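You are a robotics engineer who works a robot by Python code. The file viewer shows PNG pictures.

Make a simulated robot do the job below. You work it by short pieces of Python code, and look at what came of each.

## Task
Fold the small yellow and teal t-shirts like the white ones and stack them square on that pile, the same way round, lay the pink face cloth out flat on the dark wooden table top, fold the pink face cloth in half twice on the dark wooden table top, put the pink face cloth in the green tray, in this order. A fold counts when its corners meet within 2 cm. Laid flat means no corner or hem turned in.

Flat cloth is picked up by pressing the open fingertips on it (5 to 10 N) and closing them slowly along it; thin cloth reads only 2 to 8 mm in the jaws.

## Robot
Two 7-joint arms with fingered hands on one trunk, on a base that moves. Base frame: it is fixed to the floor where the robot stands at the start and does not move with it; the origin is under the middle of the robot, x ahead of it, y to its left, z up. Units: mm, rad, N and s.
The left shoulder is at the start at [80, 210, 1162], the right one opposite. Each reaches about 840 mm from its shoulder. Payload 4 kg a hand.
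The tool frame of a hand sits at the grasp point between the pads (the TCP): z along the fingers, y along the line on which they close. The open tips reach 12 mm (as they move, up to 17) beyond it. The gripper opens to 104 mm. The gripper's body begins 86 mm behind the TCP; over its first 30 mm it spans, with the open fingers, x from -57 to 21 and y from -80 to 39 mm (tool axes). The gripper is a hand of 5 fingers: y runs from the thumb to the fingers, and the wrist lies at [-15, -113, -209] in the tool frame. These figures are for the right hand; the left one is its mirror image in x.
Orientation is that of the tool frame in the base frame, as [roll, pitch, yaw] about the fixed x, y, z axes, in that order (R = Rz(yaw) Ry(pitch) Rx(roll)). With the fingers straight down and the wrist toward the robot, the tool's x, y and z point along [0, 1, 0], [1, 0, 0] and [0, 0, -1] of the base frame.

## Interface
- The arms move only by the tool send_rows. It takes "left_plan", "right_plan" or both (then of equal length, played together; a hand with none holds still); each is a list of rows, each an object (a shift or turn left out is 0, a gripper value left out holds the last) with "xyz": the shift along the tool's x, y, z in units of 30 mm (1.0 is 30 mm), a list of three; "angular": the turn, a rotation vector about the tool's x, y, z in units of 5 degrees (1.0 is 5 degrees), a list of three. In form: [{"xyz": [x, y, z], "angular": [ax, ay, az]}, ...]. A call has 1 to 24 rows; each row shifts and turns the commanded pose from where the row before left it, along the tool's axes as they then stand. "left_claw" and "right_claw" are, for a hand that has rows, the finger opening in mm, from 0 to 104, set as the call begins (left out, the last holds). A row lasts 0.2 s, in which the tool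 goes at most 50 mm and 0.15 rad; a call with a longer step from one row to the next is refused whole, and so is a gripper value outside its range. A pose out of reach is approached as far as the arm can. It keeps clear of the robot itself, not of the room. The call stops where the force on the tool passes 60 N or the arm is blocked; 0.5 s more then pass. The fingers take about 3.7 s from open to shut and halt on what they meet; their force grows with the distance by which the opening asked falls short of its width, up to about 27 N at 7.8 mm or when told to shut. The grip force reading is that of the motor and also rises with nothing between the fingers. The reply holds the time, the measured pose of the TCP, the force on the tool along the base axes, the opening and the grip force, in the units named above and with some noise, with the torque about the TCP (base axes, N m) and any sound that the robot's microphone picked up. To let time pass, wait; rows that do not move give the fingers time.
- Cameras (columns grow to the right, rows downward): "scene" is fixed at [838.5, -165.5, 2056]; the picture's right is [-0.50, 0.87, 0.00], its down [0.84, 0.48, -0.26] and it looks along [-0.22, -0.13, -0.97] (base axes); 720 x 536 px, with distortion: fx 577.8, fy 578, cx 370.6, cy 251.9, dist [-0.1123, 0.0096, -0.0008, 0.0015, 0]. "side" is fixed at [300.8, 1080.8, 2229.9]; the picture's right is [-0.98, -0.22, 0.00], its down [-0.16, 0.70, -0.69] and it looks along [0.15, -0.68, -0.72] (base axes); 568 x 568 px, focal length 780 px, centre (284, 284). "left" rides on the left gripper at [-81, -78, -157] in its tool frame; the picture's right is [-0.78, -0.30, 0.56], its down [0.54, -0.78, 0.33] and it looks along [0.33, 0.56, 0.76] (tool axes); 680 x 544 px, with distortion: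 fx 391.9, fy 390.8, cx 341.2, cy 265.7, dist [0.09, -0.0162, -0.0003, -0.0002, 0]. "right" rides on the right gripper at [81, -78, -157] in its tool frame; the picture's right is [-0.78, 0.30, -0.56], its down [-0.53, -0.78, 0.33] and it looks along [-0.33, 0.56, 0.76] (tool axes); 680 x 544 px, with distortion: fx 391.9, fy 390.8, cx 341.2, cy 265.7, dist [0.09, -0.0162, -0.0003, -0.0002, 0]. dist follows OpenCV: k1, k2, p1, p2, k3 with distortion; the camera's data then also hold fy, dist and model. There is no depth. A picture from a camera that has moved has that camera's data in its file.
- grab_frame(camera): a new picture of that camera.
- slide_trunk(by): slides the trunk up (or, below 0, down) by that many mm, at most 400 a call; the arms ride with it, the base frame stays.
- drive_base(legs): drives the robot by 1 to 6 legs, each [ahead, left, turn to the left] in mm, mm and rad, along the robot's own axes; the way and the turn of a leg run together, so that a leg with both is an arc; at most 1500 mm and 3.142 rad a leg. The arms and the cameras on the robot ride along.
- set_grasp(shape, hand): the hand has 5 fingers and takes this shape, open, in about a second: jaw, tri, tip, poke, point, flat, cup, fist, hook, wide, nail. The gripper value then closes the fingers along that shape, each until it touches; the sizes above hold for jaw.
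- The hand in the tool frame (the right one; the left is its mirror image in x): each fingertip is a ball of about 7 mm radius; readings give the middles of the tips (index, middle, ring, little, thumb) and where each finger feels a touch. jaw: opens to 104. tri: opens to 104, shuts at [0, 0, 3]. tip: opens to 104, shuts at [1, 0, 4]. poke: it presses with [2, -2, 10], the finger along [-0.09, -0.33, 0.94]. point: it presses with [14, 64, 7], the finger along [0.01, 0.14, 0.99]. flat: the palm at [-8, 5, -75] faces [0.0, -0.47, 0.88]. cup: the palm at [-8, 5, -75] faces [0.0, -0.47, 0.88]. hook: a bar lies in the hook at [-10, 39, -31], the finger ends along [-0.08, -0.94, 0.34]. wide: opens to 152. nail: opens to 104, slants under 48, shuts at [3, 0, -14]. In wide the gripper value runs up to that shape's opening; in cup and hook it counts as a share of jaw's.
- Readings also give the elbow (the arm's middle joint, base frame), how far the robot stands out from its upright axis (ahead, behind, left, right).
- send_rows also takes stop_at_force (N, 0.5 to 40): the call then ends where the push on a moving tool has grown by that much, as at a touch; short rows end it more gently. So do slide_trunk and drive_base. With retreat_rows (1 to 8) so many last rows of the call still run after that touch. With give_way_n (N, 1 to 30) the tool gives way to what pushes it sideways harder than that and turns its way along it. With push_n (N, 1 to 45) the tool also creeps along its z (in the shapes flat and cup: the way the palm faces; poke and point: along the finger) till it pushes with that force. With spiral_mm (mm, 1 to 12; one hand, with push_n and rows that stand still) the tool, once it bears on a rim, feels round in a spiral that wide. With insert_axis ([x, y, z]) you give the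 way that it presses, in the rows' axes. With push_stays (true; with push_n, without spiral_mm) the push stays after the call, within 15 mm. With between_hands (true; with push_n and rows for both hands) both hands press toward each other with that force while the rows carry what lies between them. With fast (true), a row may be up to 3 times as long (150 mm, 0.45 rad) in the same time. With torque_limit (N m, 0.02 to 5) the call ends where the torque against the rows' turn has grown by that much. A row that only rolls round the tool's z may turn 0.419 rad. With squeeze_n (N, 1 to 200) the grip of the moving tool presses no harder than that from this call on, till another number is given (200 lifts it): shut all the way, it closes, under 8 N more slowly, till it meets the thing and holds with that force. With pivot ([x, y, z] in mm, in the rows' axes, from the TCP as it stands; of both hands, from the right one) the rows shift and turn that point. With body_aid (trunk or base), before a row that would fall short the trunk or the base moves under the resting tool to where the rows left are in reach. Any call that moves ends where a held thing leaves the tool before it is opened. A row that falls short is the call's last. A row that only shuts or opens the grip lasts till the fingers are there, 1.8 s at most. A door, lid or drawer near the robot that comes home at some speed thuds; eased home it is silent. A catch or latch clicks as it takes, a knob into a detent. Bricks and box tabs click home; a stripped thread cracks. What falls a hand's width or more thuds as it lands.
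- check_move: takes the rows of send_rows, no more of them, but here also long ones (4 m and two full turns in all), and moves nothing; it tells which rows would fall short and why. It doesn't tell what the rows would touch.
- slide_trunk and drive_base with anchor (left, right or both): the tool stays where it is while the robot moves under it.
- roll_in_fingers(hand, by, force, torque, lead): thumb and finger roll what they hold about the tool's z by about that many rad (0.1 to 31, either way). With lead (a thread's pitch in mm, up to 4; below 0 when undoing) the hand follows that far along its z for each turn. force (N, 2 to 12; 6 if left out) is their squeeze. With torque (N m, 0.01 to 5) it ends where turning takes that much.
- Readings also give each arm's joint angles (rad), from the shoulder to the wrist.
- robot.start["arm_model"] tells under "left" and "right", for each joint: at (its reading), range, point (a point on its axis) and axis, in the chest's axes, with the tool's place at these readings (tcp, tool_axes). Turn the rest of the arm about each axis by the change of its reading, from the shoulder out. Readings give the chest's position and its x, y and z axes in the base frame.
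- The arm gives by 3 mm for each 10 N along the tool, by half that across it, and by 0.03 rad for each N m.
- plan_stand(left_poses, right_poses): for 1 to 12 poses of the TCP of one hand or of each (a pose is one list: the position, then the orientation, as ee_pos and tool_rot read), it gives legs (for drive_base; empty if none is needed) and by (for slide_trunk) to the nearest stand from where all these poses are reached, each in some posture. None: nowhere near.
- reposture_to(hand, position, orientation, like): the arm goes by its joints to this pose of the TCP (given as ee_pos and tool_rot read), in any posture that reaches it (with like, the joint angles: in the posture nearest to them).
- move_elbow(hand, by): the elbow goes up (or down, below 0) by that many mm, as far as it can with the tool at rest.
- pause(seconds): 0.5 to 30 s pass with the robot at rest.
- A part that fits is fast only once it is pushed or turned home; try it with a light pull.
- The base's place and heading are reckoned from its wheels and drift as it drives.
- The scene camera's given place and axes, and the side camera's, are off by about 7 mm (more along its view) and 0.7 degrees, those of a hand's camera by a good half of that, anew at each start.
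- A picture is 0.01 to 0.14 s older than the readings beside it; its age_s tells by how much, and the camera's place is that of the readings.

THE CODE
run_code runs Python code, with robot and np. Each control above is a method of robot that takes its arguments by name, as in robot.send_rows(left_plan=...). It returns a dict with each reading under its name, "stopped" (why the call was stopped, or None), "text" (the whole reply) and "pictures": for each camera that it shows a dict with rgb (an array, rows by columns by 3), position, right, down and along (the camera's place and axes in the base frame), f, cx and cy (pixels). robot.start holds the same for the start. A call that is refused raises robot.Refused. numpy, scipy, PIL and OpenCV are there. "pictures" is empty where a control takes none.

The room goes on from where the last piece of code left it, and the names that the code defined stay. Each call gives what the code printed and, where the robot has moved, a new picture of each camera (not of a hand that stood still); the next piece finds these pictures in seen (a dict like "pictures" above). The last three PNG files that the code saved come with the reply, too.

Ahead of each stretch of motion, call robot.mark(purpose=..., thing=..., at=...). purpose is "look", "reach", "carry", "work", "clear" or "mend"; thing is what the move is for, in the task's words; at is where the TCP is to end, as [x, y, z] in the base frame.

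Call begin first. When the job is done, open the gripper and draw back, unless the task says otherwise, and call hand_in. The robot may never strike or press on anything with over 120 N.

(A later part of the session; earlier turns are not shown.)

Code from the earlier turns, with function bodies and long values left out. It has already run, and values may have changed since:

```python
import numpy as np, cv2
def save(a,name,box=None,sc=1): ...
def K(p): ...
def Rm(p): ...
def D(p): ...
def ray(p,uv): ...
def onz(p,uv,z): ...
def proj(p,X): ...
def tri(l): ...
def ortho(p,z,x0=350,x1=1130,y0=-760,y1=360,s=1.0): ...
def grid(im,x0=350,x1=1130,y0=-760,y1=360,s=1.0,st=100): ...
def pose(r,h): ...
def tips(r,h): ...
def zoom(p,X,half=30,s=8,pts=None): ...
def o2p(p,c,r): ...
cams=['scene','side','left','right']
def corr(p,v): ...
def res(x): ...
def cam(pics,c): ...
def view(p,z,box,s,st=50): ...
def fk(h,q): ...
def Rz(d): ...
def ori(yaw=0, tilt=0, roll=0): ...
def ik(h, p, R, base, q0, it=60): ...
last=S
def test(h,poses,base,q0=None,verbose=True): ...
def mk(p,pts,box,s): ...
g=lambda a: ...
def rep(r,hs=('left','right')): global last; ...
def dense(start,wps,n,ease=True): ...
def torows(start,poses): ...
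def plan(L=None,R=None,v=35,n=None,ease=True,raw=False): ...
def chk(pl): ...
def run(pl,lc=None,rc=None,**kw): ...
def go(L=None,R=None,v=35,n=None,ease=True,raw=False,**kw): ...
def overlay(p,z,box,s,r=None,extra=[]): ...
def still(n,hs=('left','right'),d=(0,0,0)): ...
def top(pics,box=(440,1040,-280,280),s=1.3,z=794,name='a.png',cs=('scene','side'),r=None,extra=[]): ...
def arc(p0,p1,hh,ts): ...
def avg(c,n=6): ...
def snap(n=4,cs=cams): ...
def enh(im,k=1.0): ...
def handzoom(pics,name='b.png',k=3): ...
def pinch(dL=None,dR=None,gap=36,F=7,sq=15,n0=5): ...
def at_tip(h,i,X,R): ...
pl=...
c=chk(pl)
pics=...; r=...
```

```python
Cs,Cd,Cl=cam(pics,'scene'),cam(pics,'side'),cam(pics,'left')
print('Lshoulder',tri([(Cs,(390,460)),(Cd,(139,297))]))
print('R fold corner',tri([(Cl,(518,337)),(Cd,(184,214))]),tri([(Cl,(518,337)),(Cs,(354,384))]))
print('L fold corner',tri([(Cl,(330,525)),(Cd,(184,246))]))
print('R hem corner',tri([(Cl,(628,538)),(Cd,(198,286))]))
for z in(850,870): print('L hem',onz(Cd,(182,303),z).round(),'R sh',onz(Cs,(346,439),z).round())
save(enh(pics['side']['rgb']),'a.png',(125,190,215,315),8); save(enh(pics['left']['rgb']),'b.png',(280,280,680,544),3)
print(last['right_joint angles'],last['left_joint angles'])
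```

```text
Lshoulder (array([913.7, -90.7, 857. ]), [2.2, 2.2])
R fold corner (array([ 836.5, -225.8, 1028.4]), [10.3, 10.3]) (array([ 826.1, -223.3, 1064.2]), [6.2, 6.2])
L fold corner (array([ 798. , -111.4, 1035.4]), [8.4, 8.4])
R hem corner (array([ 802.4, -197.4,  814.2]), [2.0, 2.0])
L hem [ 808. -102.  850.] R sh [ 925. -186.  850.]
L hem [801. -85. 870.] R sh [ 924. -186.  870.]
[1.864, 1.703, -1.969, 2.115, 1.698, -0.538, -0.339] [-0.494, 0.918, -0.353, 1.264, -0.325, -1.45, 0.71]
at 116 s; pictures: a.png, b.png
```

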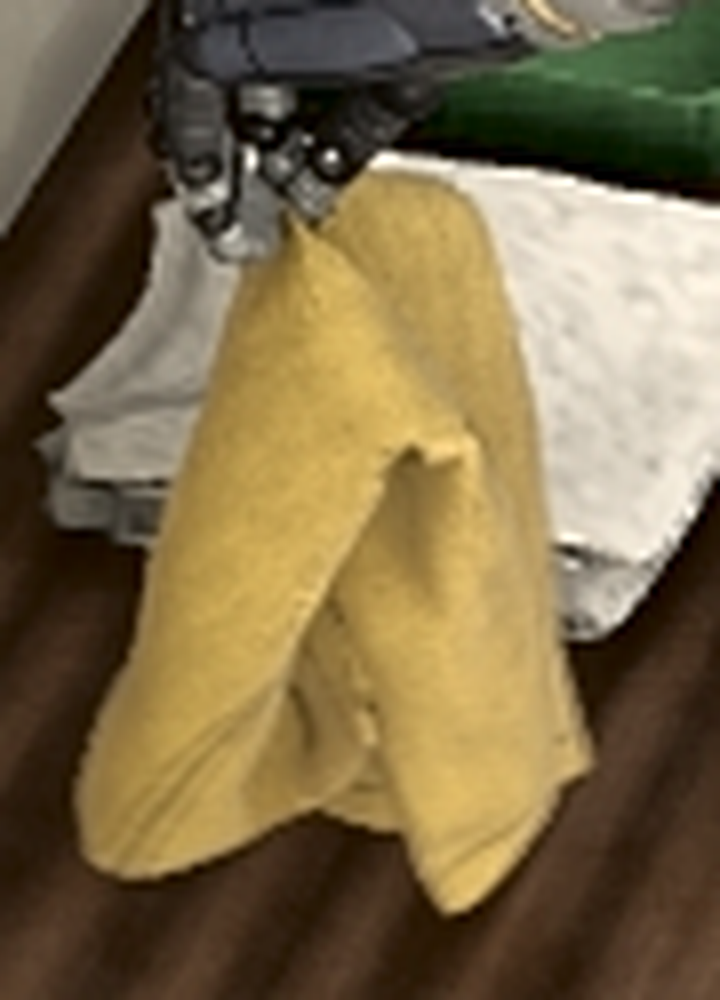

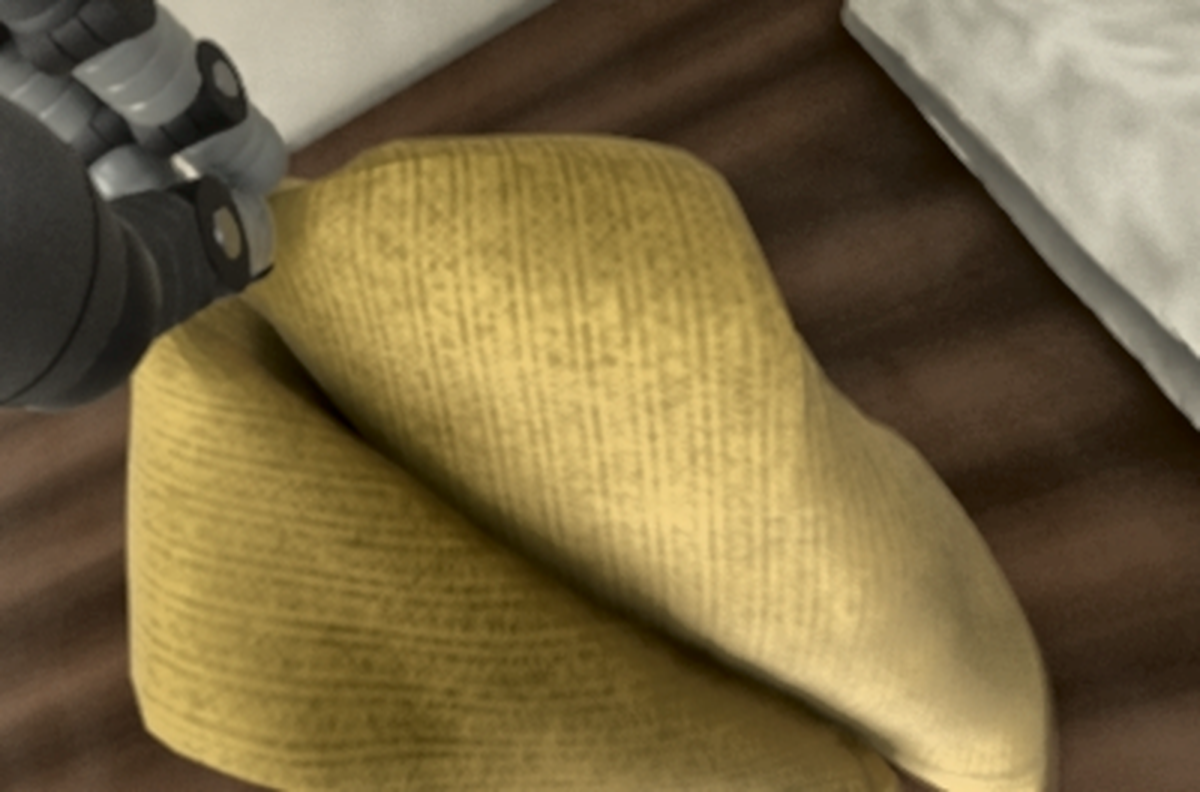

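```python
robot.mark(purpose='mend',thing='folded yellow t-shirt, lay it flat to take it with two hands',at=[590,-120,815])
pl=plan(L=[([880,-122,1048],ori(-1,15)),([845,-120,1012],ori(-1,18)),([770,-120,968],ori(-1,22)),([695,-120,900],ori(-1,26)),([630,-120,840],ori(-1,28)),([595,-120,816],ori(-1,28))],v=27)
c=chk(pl)
if 'every row' in c['text']:
    r=run(pl)
    pics=snap(); top(pics,(540,880,-260,20),2.0,z=808,r=r,cs=('scene','left','side'))
```

```text
check 21 rows: every row is in reach
left fingertips at the last pose, as now bent (base frame): [[597.0, -126.0, 815.0], [599.0, -107.0, 814.0], [594.0, -92.0, 816.0], [590.0, -77.0, 829.0], [588.0, -118.0, 811.0]]
t 121.2 stopped None base [260.9, -58.7, 0.007] chest 1271.0
  l [592.9, -120.2, 817.6] [153.   0.  89.] F [0.9, 1.9, 0.0] gap 0.0 gf 21.9 el [310.0, 187.0, 974.0]
  >> left joints allow a turn about the tool's z of: [4.014, -1.92]
at 121 s; pictures: scene, left, side, a.png
```

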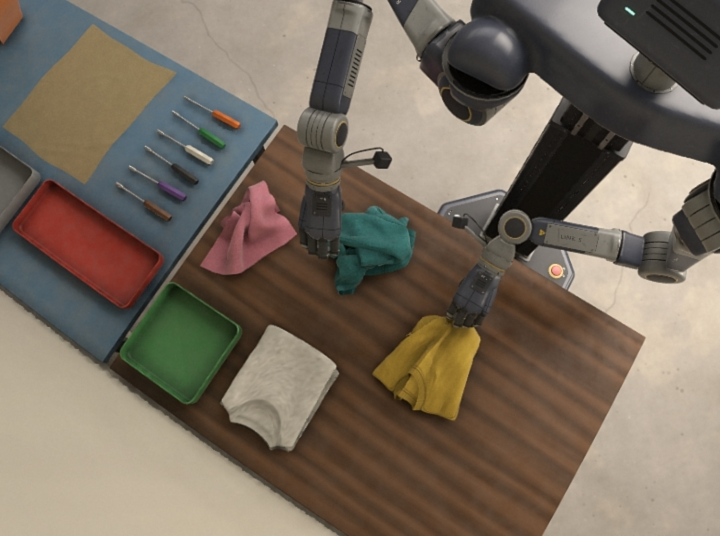

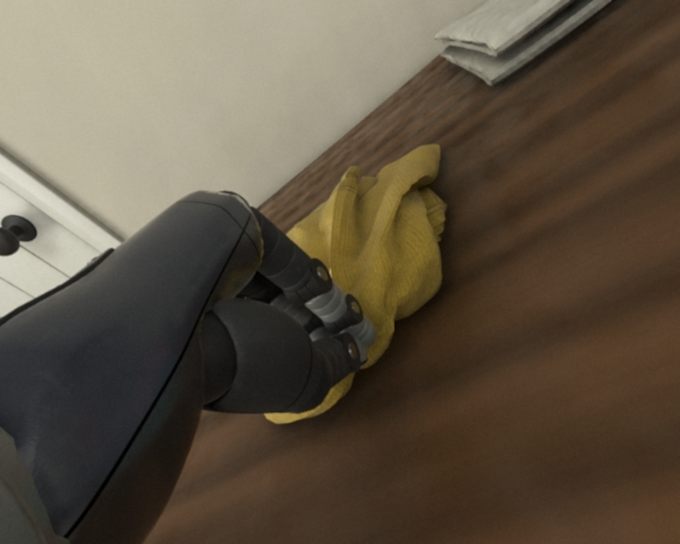

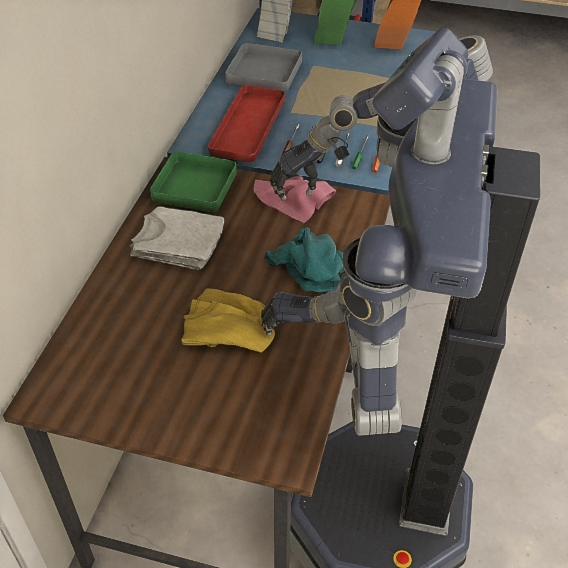

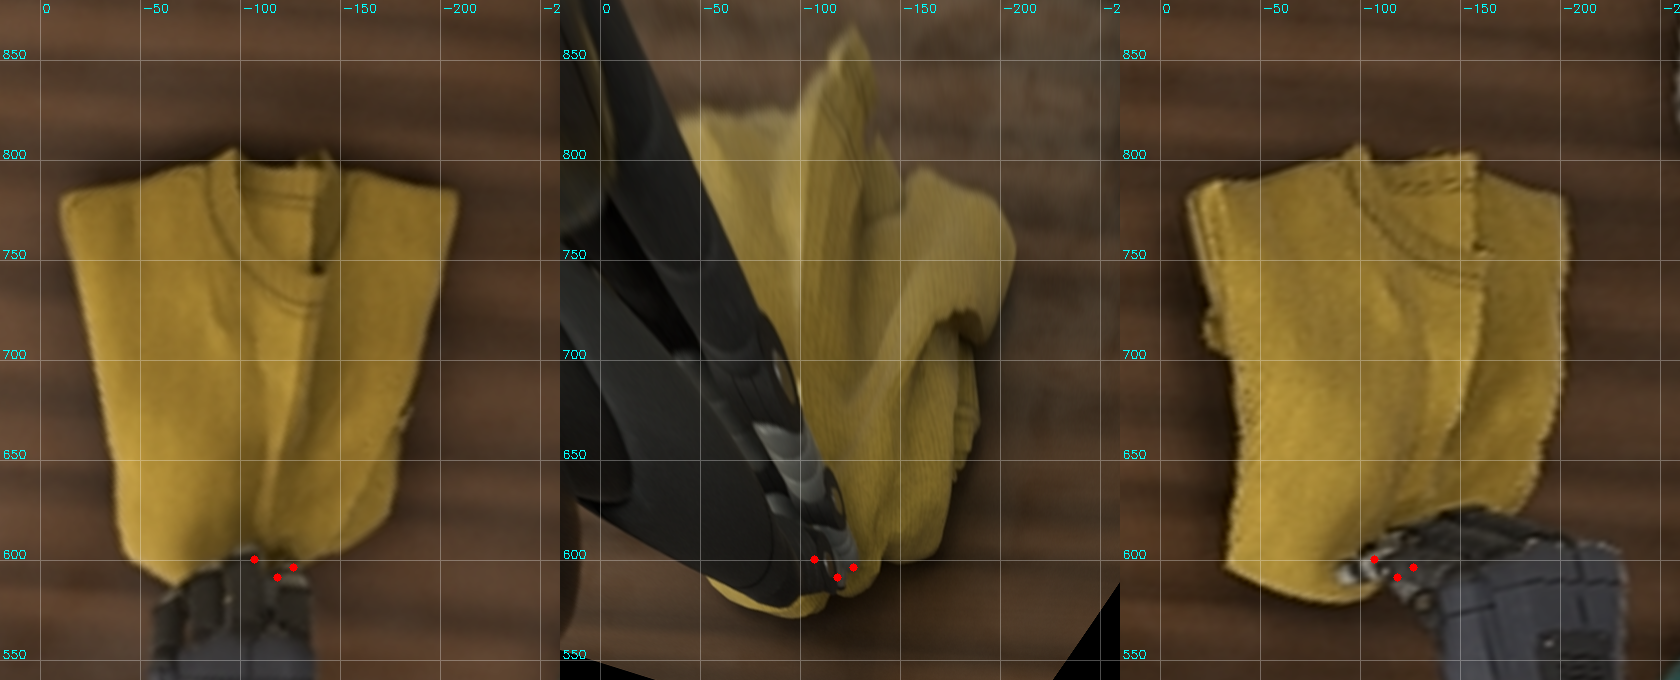

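```python
robot.mark(purpose='mend',thing='yellow t-shirt, take both shoulders to lay it out again',at=[760,-30,835])
r=go(L=[([590,-120,828],ori(-1,18))],n=5,lc=31)
Lw=[([592,-115,870],ori(-3,12)),([700,-50,890],ori(-15,4)),([760,-30,860],ori(-20,1)),([760,-30,838],ori(-20,1))]
Rw=[([660,-330,950],ori(22,0)),([745,-215,890],ori(20,1)),([760,-191,860],ori(20,1)),([760,-191,838],ori(20,1))]
pl=plan(Lw,Rw,v=30); c=chk(pl)
if 'every row' in c['text']:
    r=run(pl,rc=31)
    pics=snap(); top(pics,(640,860,-260,20),2.0,z=803,r=r,cs=('left','right','side'))
```

```text
t 122.6 stopped None base [260.8, -58.7, 0.007] chest 1271.0
  l [590.1, -120.6, 828.8] [162.  -0.  89.] F [-0.2, 0.6, -2.4] gap 30.6 gf 0.1 el [316.0, 181.1, 973.0]
  >> left joints allow a turn about the tool's z of: [5.236, -2.269]
check 15 rows: every row is in reach
left fingertips at the last pose, as now bent (base frame): [[778.0, -43.0, 833.0], [785.0, -27.0, 833.0], [791.0, -11.0, 836.0], [798.0, 2.0, 849.0], [738.0, -22.0, 833.0]]
right fingertips at the last pose, as now bent (base frame): [[788.0, -175.0, 834.0], [794.0, -191.0, 834.0], [800.0, -207.0, 838.0], [807.0, -220.0, 850.0], [729.0, -203.0, 834.0]]
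t 126.0 stopped None base [260.8, -58.7, 0.007] chest 1271.7
  l [759.9, -28.9, 836.7] [179.   0.  70.] F [1.4, -0.1, 1.1] gap 30.6 gf 0.2 el [386.0, 148.0, 975.0]
  r [759.8, -191.8, 837.0] [179.   0. 110.] F [2.1, -0.2, 0.1] gap 31.5 gf 0.1 el [480.0, -482.0, 1112.0]
  >> left joints allow a turn about the tool's z of: [2.618, -2.618] | right joints allow a turn about the tool's z of: [2.793, -0.349]
at 126 s; pictures: scene, right, left, side, a.png
```

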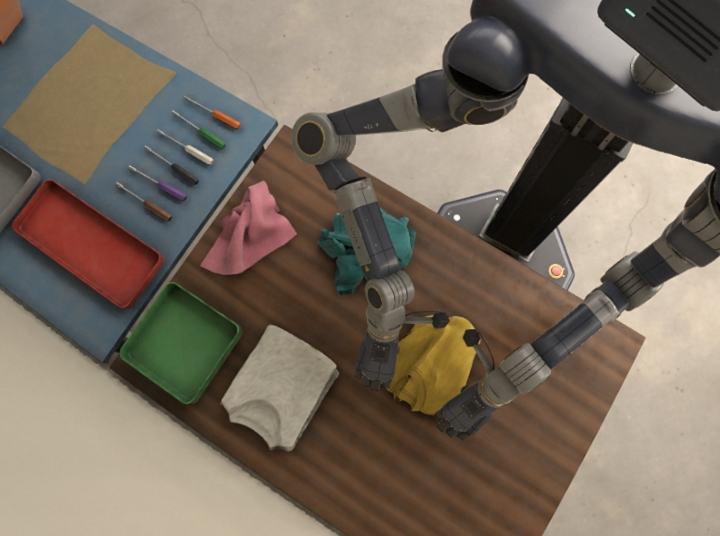

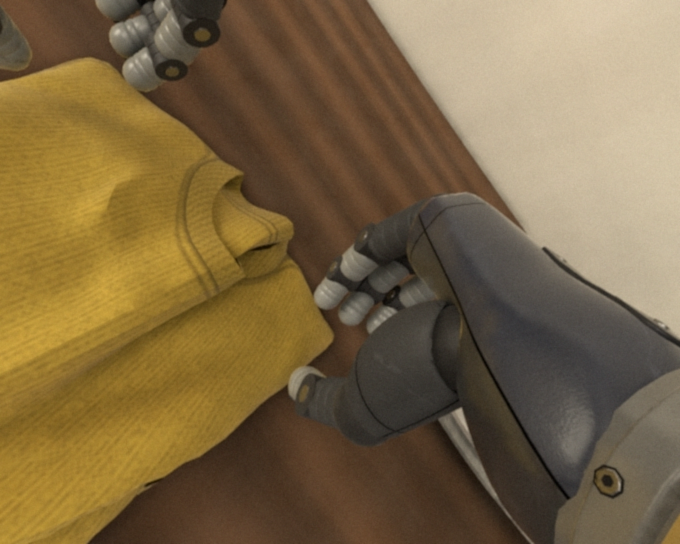

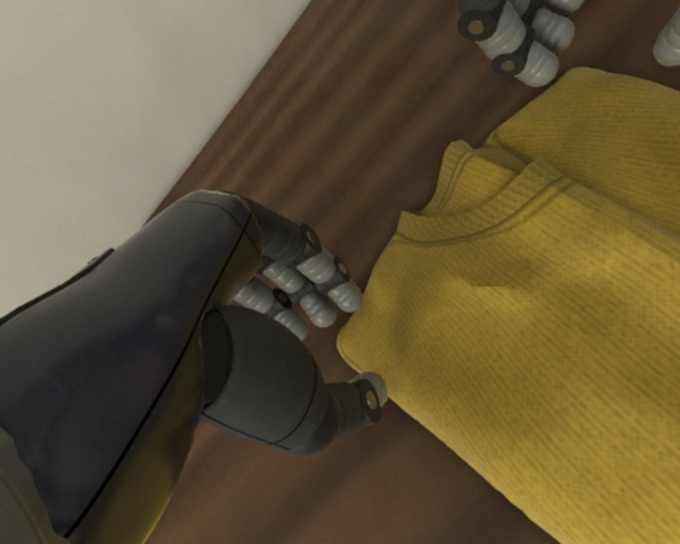

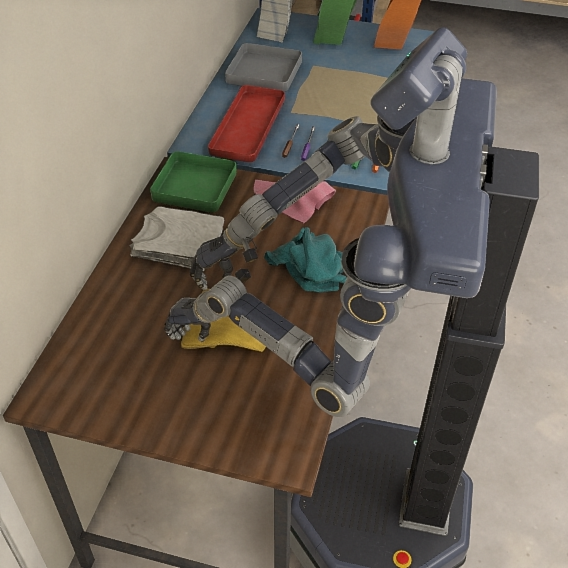

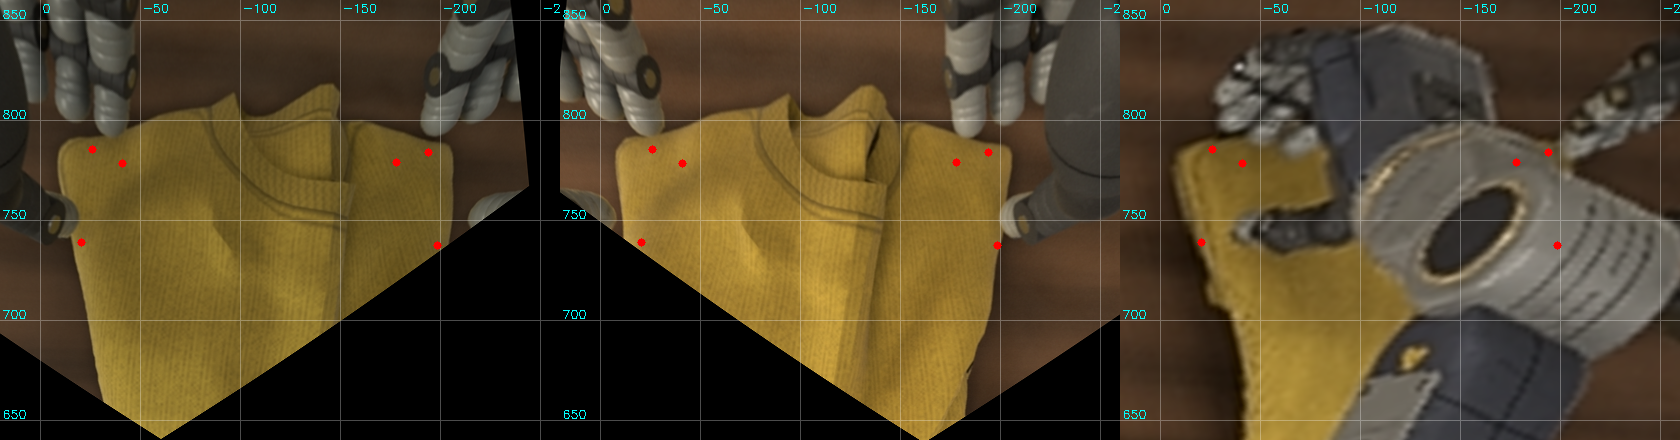

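```python
Cs,Cd,Cl,Cr=[cam(pics,c) for c in cams]
print('L corner',tri([(Cl,(338,345)),(Cr,(100,59))]),'R corner',tri([(Cl,(575,68)),(Cr,(333,340))]))
print('collarL',tri([(Cl,(402,211)),(Cr,(244,176))]),'ridge',tri([(Cl,(543,160)),(Cr,(244,277))]))
save(enh(pics['side']['rgb']),'a.png',(165,290,285,365),9); save(enh(pics['scene']['rgb']),'b.png',(370,300,500,440),7)
```

```text
L corner (array([785.7, -11.8, 805.1]), [1.2, 1.2]) R corner (array([ 788. , -207.4,  798.3]), [0.8, 0.8])
collarL (array([811.2, -96.5, 804.7]), [0.4, 0.4]) ridge (array([ 748.2, -143.7,  834.3]), [0.8, 0.8])
at 126 s; pictures: a.png, b.png
```

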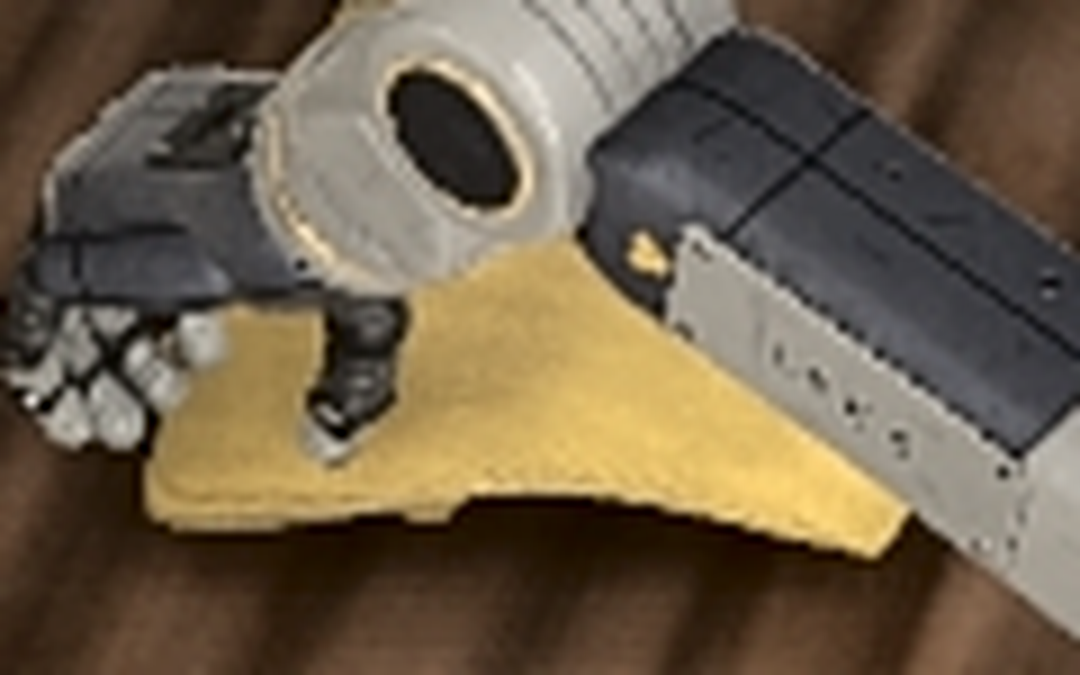

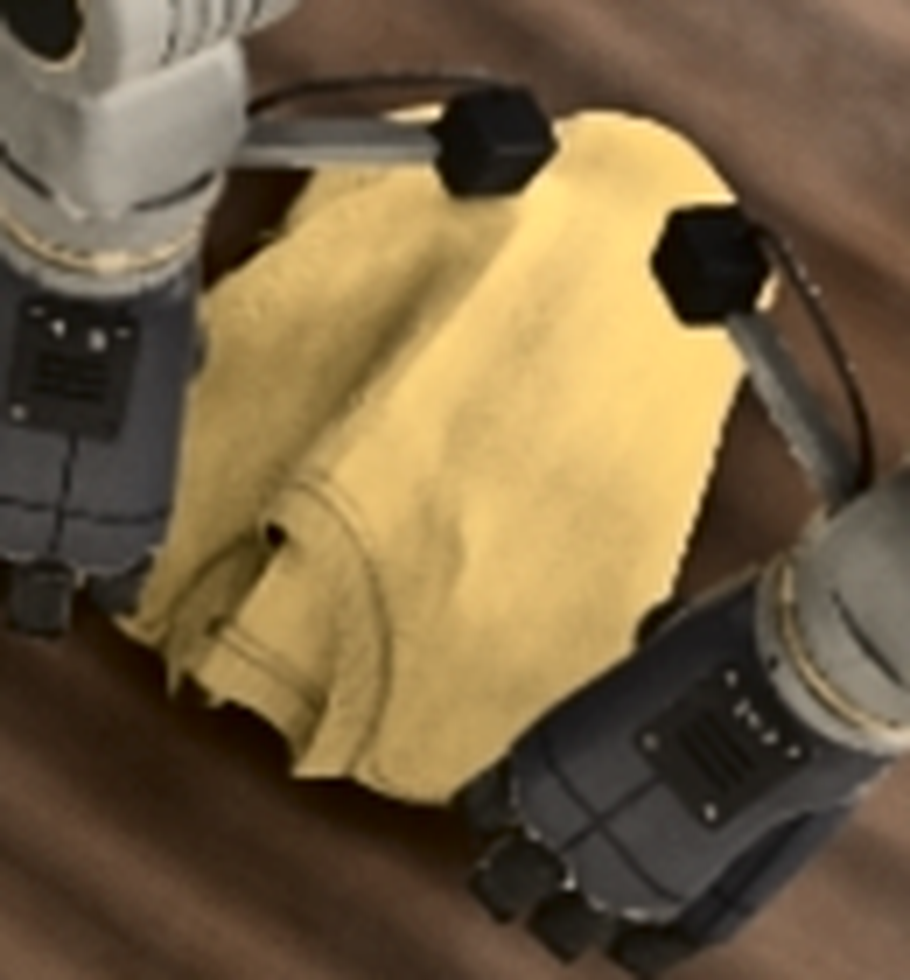

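```python
go(L=[([761,-37,815],ori(-21,1))],R=[([760,-184,813],ori(21,1))],n=4)
r=pinch(-10,-10,gap=31,F=7,sq=22,n0=6)
pics=snap(); handzoom(pics)
```

```text
t 127.4 stopped None base [260.9, -58.7, 0.007] chest 1271.6
  l [761.1, -37.3, 814.5] [179.   0.  69.] F [-0.5, 0.9, 0.8] gap 30.6 gf 0.0 el [387.0, 147.0, 975.0]
  r [760.3, -184.3, 813.0] [179.   0. 111.] F [-0.5, 0.0, -0.9] gap 31.5 gf 0.0 el [482.0, -472.0, 1100.0]
  >> left joints allow a turn about the tool's z of: [2.269, -2.443] | right joints allow a turn about the tool's z of: [2.967, -0.349]
t 129.1 stopped None base [260.8, -58.7, 0.007] chest 1271.7
  l [761.4, -37.6, 804.4] [179.   0.  69.] F [-1.0, 0.6, 5.5] gap 31.8 gf 0.0 el [387.0, 147.0, 975.0]
  r [760.0, -183.5, 804.9] [179.   0. 111.] F [1.2, 1.4, 6.0] gap 28.8 gf 0.0 el [480.0, -469.0, 1095.0]
  >> left_mean force: [-0.29, 0.79, 2.68] | right_mean force: [0.64, 0.75, 3.39] | left joints allow a turn about the tool's z of: [2.094, -2.269] | right joints allow a turn about the tool's z of: [2.967, -0.349]
t 131.2 stopped None base [260.8, -58.7, 0.007] chest 1271.7
  l [752.9, -33.9, 805.0] [179.   0.  69.] F [0.5, 1.0, 6.3] gap 0.0 gf 21.9 el [377.0, 149.0, 974.0]
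  r [751.8, -187.2, 805.3] [179.   0. 111.] F [1.8, 0.3, 8.1] gap 0.0 gf 21.8 el [471.0, -473.0, 1093.0]
  >> left_mean force: [1.91, 0.18, 6.22] | right_mean force: [2.57, 1.51, 7.24] | left joints allow a turn about the tool's z of: [2.269, -2.443] | right joints allow a turn about the tool's z of: [2.967, -0.349]
left tips y [4.4, 3.1, -0.2, 2.4, -11.4]
right tips y [6.2, 4.5, 0.4, 2.2, -8.9]
at 131 s; pictures: scene, right, left, side, b.png
```

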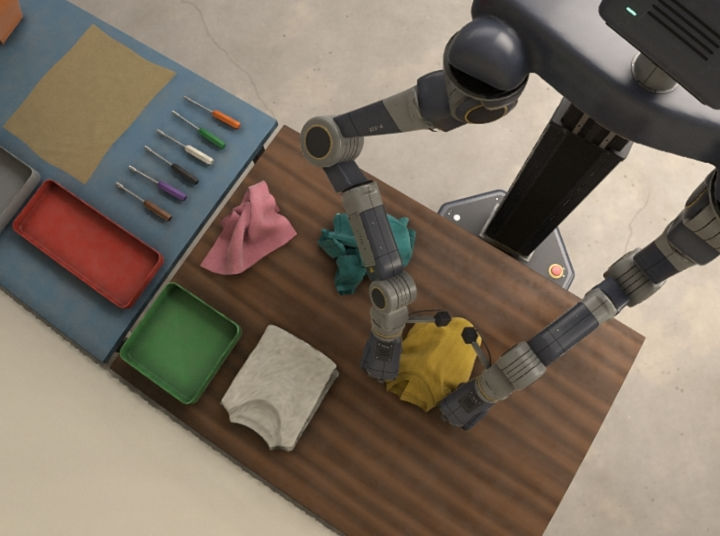

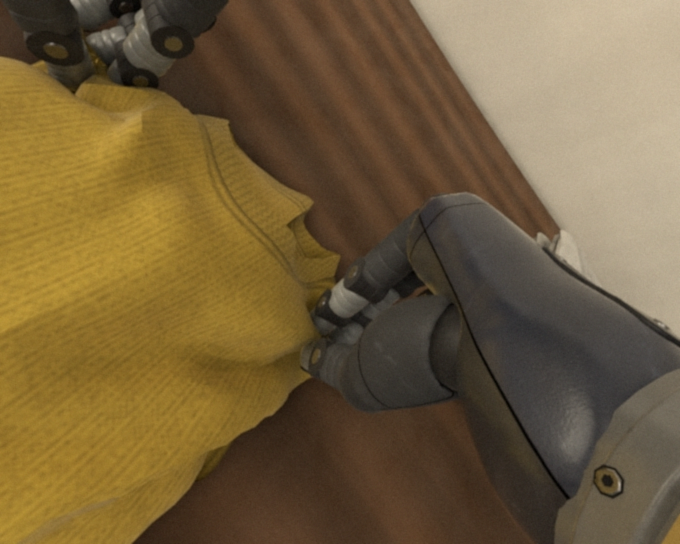

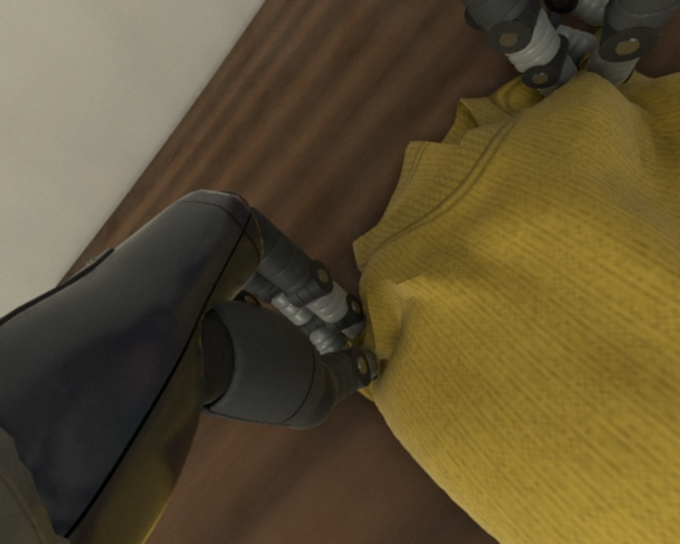

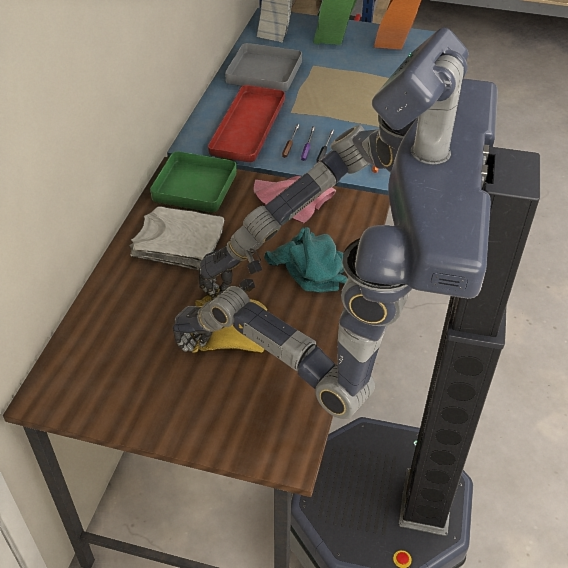

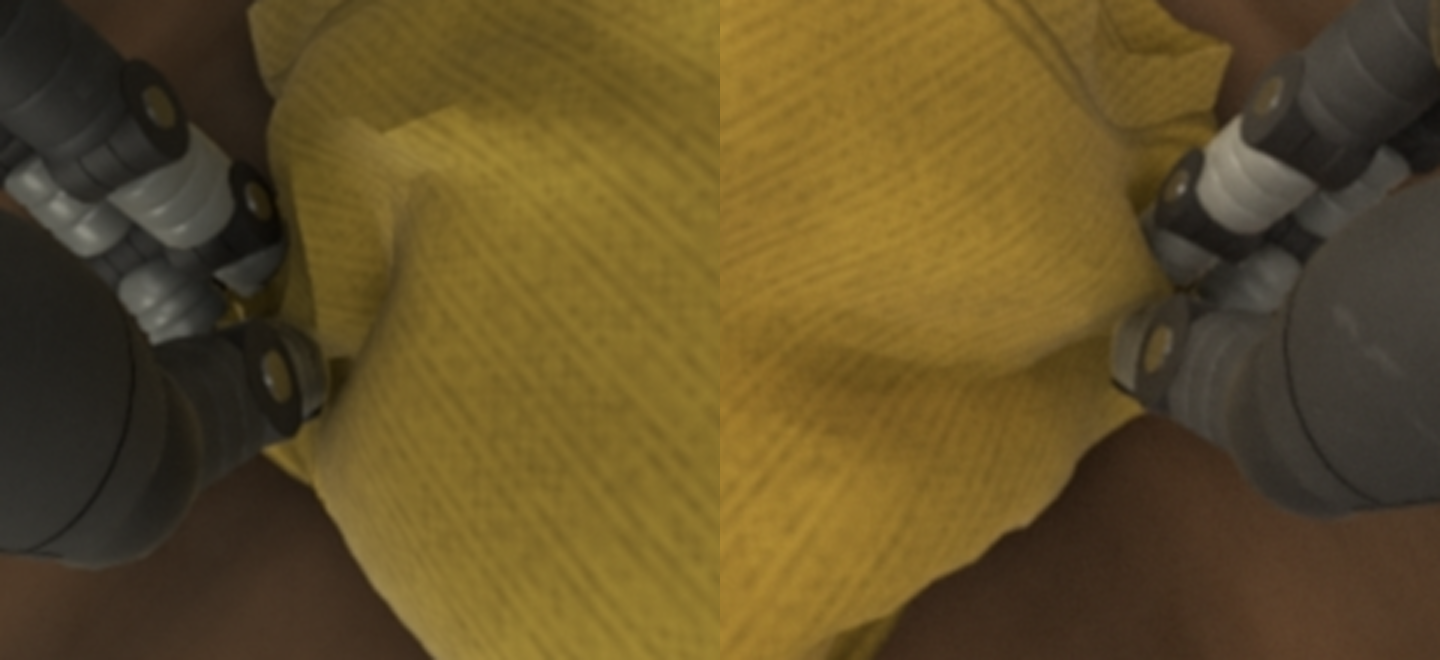

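```python
Lw=[([745,-15,900],ori(-18,5)),([725,45,1060],ori(-12,20)),([760,100,1255],ori(-8,38))]
Rw=[([745,-190,900],ori(18,5)),([725,-150,1060],ori(12,20)),([760,-100,1255],ori(8,38))]
pl=plan(Lw,Rw,v=36); c=chk(pl)
if 'every row' in c['text']:
    r=run(pl)
    pics=snap(); save(enh(pics['side']['rgb']),'a.png',(110,170,330,400),4)
```

```text
check 17 rows: every row is in reach
left fingertips at the last pose, as now bent (base frame): [[765.0, 91.0, 1249.0], [766.0, 108.0, 1250.0], [764.0, 126.0, 1250.0], [760.0, 141.0, 1262.0], [753.0, 98.0, 1242.0]]
right fingertips at the last pose, as now bent (base frame): [[766.0, -94.0, 1251.0], [766.0, -109.0, 1250.0], [763.0, -128.0, 1251.0], [759.0, -144.0, 1262.0], [754.0, -101.0, 1243.0]]
t 135.7 stopped None base [260.9, -58.7, 0.007] chest 1271.8
  l [759.9, 98.1, 1250.5] [142.  -0.  82.] F [-1.3, -0.1, -2.0] gap 0.0 gf 22.3 el [539.0, 153.0, 1047.0]
  r [759.4, -99.9, 1250.9] [142.   0.  98.] F [1.2, 3.6, -1.8] gap 0.0 gf 21.7 el [601.0, -408.0, 1212.0]
  >> left joints allow a turn about the tool's z of: [2.967, -2.443] | right joints allow a turn about the tool's z of: [0.349, -3.142]
at 136 s; pictures: scene, right, left, side, a.png
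```

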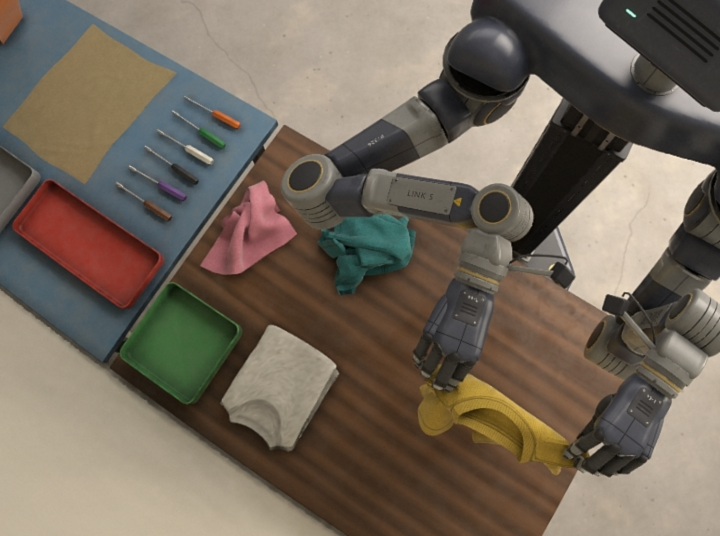

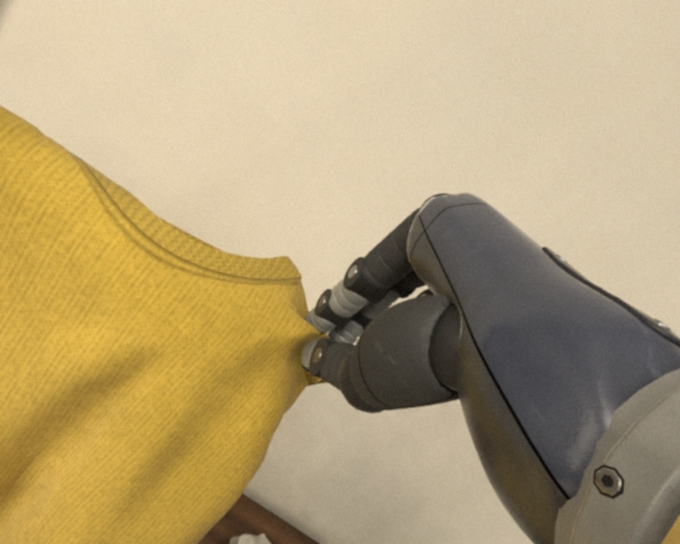

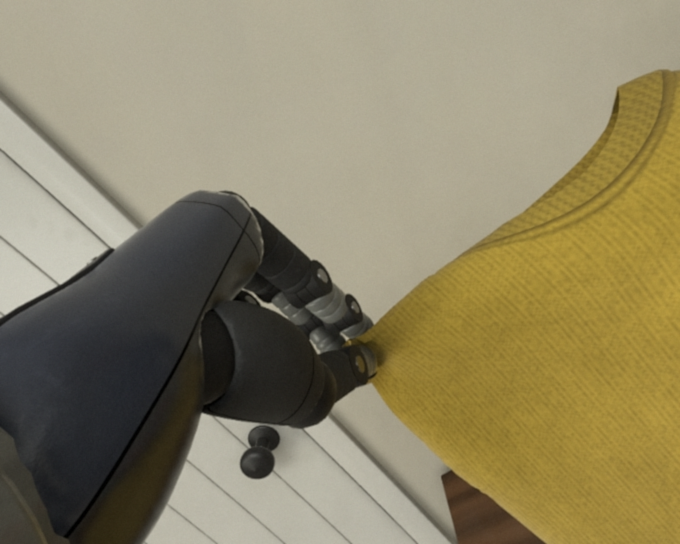

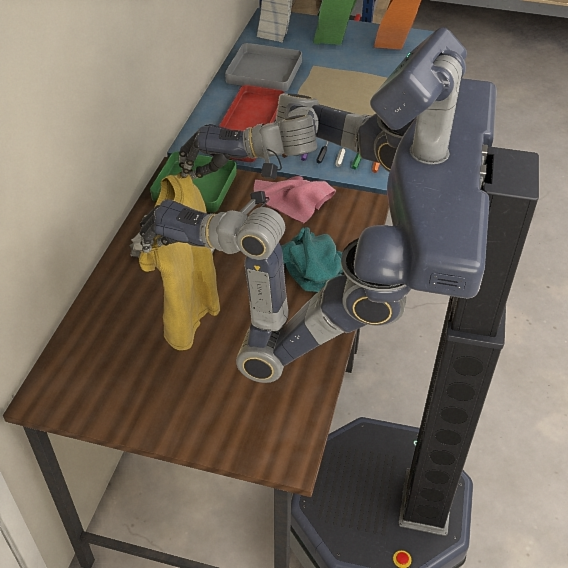

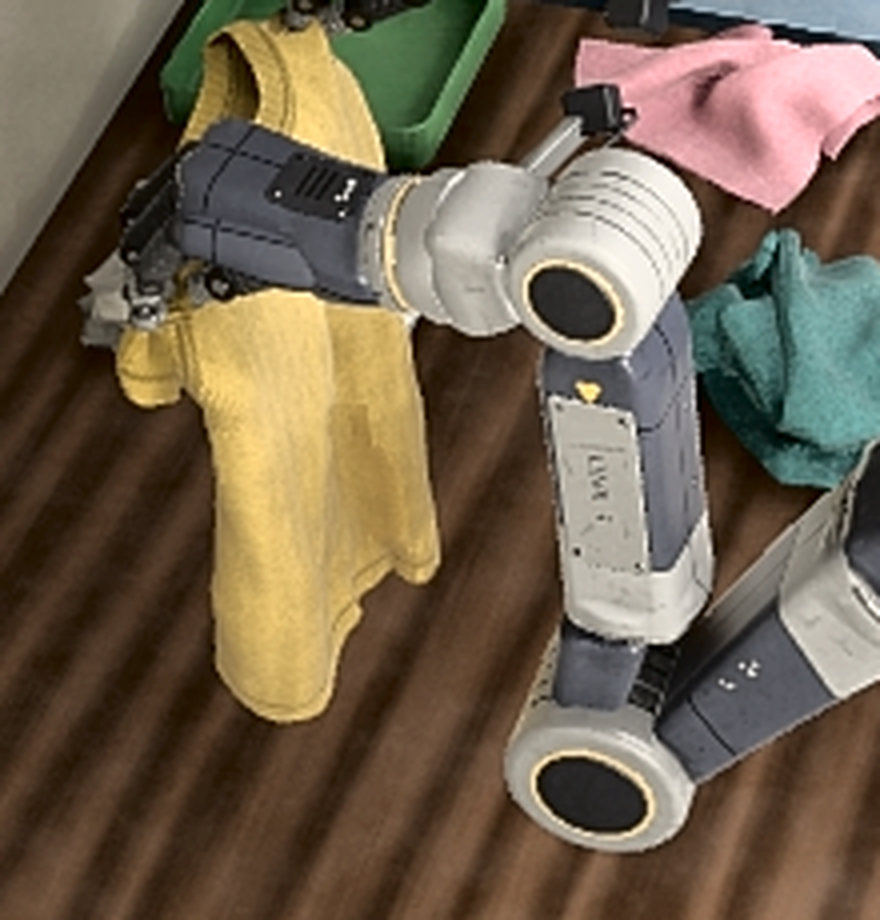

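```python
robot.mark(purpose='mend',thing='yellow t-shirt, lay it face down again',at=[530,100,816])
prof=[(900,1250,38),(955,1235,38),(940,1195,38),(850,1130,38),(740,1030,38),(640,925,38),(570,850,36),(530,818,35)]
Lw=[([x,103,z],ori(-10,t)) for x,z,t in prof]; Rw=[([x,-99,z],ori(10,t)) for x,z,t in prof]
pl=plan(Lw,Rw,n=24); c=chk(pl); print(max(np.linalg.norm(q['xyz'])*30 for q in pl['left_plan']))
if 'every row' in c['text']:
    r=run(pl)
    pics=snap(); top(pics,(440,1000,-240,260),1.5,z=800,r=r)
```

```text
check 24 rows: every row is in reach
left fingertips at the last pose, as now bent (base frame): [[536.0, 96.0, 816.0], [537.0, 113.0, 816.0], [536.0, 131.0, 818.0], [533.0, 146.0, 829.0], [524.0, 104.0, 810.0]]
right fingertips at the last pose, as now bent (base frame): [[536.0, -93.0, 818.0], [538.0, -107.0, 817.0], [534.0, -126.0, 818.0], [532.0, -142.0, 829.0], [524.0, -101.0, 811.0]]
43.660385285190685
t 142.9 stopped None base [260.8, -58.7, 0.007] chest 1270.9
  l [529.2, 102.9, 818.0] [145.  -0.  80.] F [0.6, 0.3, 1.0] gap 0.0 gf 21.2 el [108.0, 255.0, 1109.0]
  r [528.4, -98.3, 819.1] [145.   0. 100.] F [0.3, 4.3, -1.6] gap 0.0 gf 22.1 el [166.0, -374.0, 1051.0]
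  >> left joints allow a turn about the tool's z of: [1.222, -1.047] | right joints allow a turn about the tool's z of: [1.396, -2.793]
at 143 s; pictures: scene, right, left, side, a.png
```

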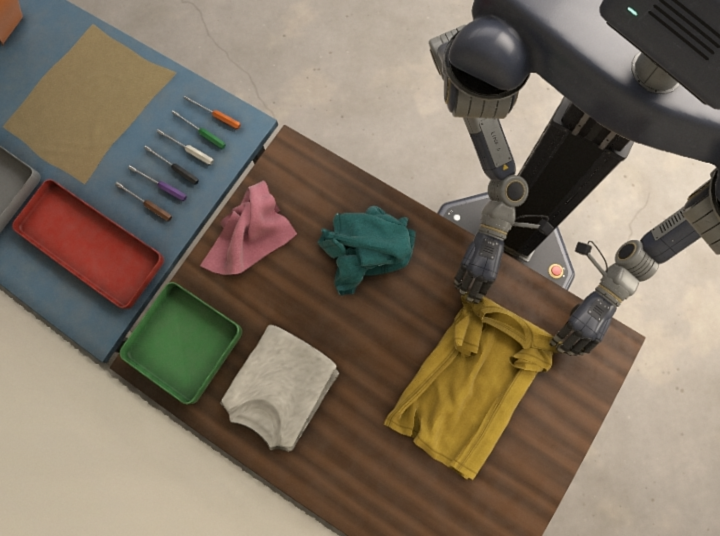

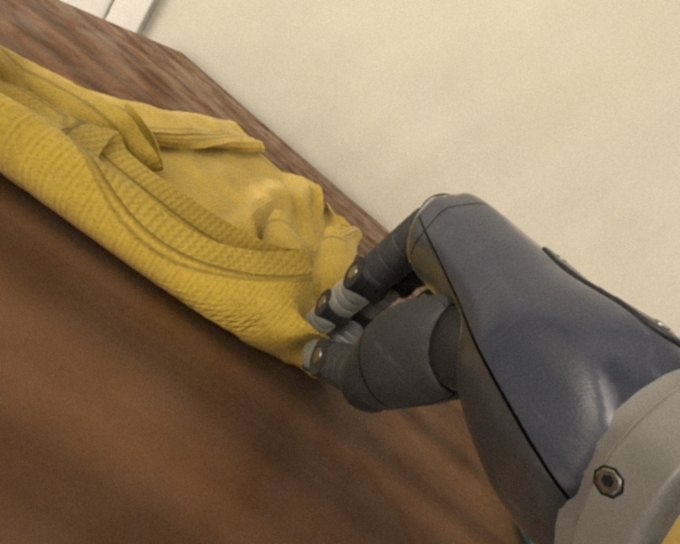

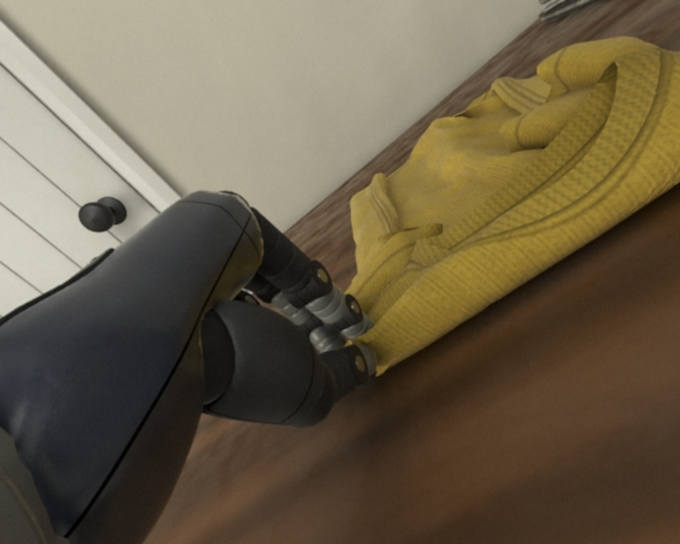

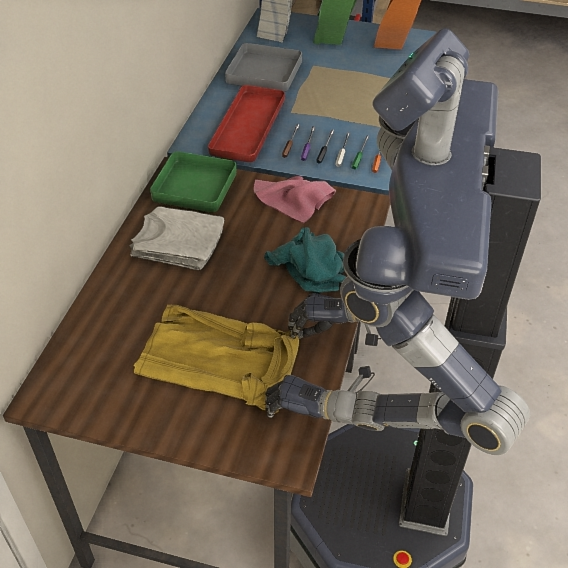

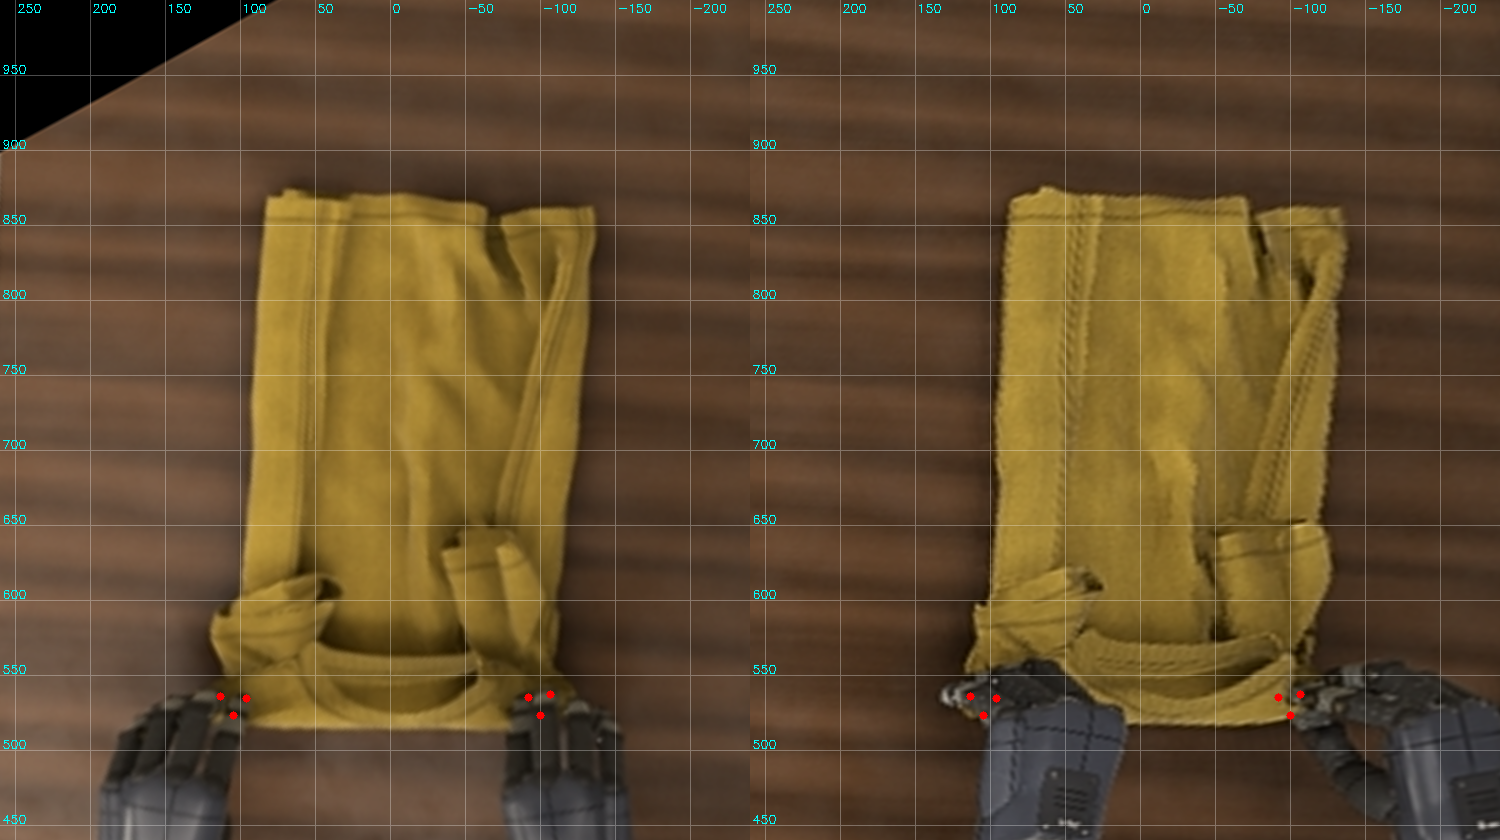

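```python
Cs,Cd,Cl,Cr=[cam(pics,c) for c in cams]
print('collar tips',tri([(Cl,(442,230)),(Cr,(113,131))]),tri([(Cl,(614,64)),(Cr,(312,252))]))
robot.mark(purpose='clear',thing='yellow t-shirt, shoulders',at=[520,110,900])
r=go(L=[([531,103,830],ori(-10,22))],R=[([530,-99,830],ori(10,22))],n=6,lc=36,rc=36)
robot.mark(purpose='mend',thing='yellow t-shirt, curled collar',at=[538,2,850])
r=go(L=[([528,108,870],ori(-14,14)),([560,190,920],ori(-55,3))],R=[([528,-97,870],ori(8,12)),([538,-25,885],ori(2,-12)),([540,2,862],ori(0,-18))],v=22,rc=100)
pics=snap(); top(pics,(440,760,-180,180),1.6,z=810,r=r,cs=('scene','side','right'))
```

```text
collar tips (array([547.9,  36.3, 828.4]), [1.2, 1.2]) (array([570.6, -70. , 833.6]), [1.4, 1.4])
t 145.6 stopped None base [260.9, -58.7, 0.007] chest 1270.6
  l [532.7, 103.1, 829.6] [158.   0.  80.] F [-1.2, 1.9, -1.9] gap 37.2 gf 0.0 el [87.0, 191.0, 1112.0]
  r [531.9, -99.4, 829.2] [158.  -0. 100.] F [-0.1, 1.7, -1.4] gap 36.9 gf 0.0 el [130.0, -329.0, 1065.0]
  >> left joints allow a turn about the tool's z of: [0.873, -0.349] | right joints allow a turn about the tool's z of: [0.873, -1.396]
t 148.1 stopped None base [260.8, -58.7, 0.007] chest 1270.5
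  l [561.1, 190.0, 919.4] [177.   0.  35.] F [-0.8, 0.3, -0.6] gap 36.9 gf 0.0 el [209.0, 329.0, 1066.0]
  r [540.3, 2.1, 862.2] [-162.    0.   90.] F [-0.2, -1.1, 0.2] gap 95.4 gf 0.0 el [428.0, -283.0, 983.0]
  >> left joints allow a turn about the tool's z of: [1.396, -2.269] | right joints allow a turn about the tool's z of: [0.349, -4.189]
at 148 s; pictures: scene, right, left, side, a.png
```

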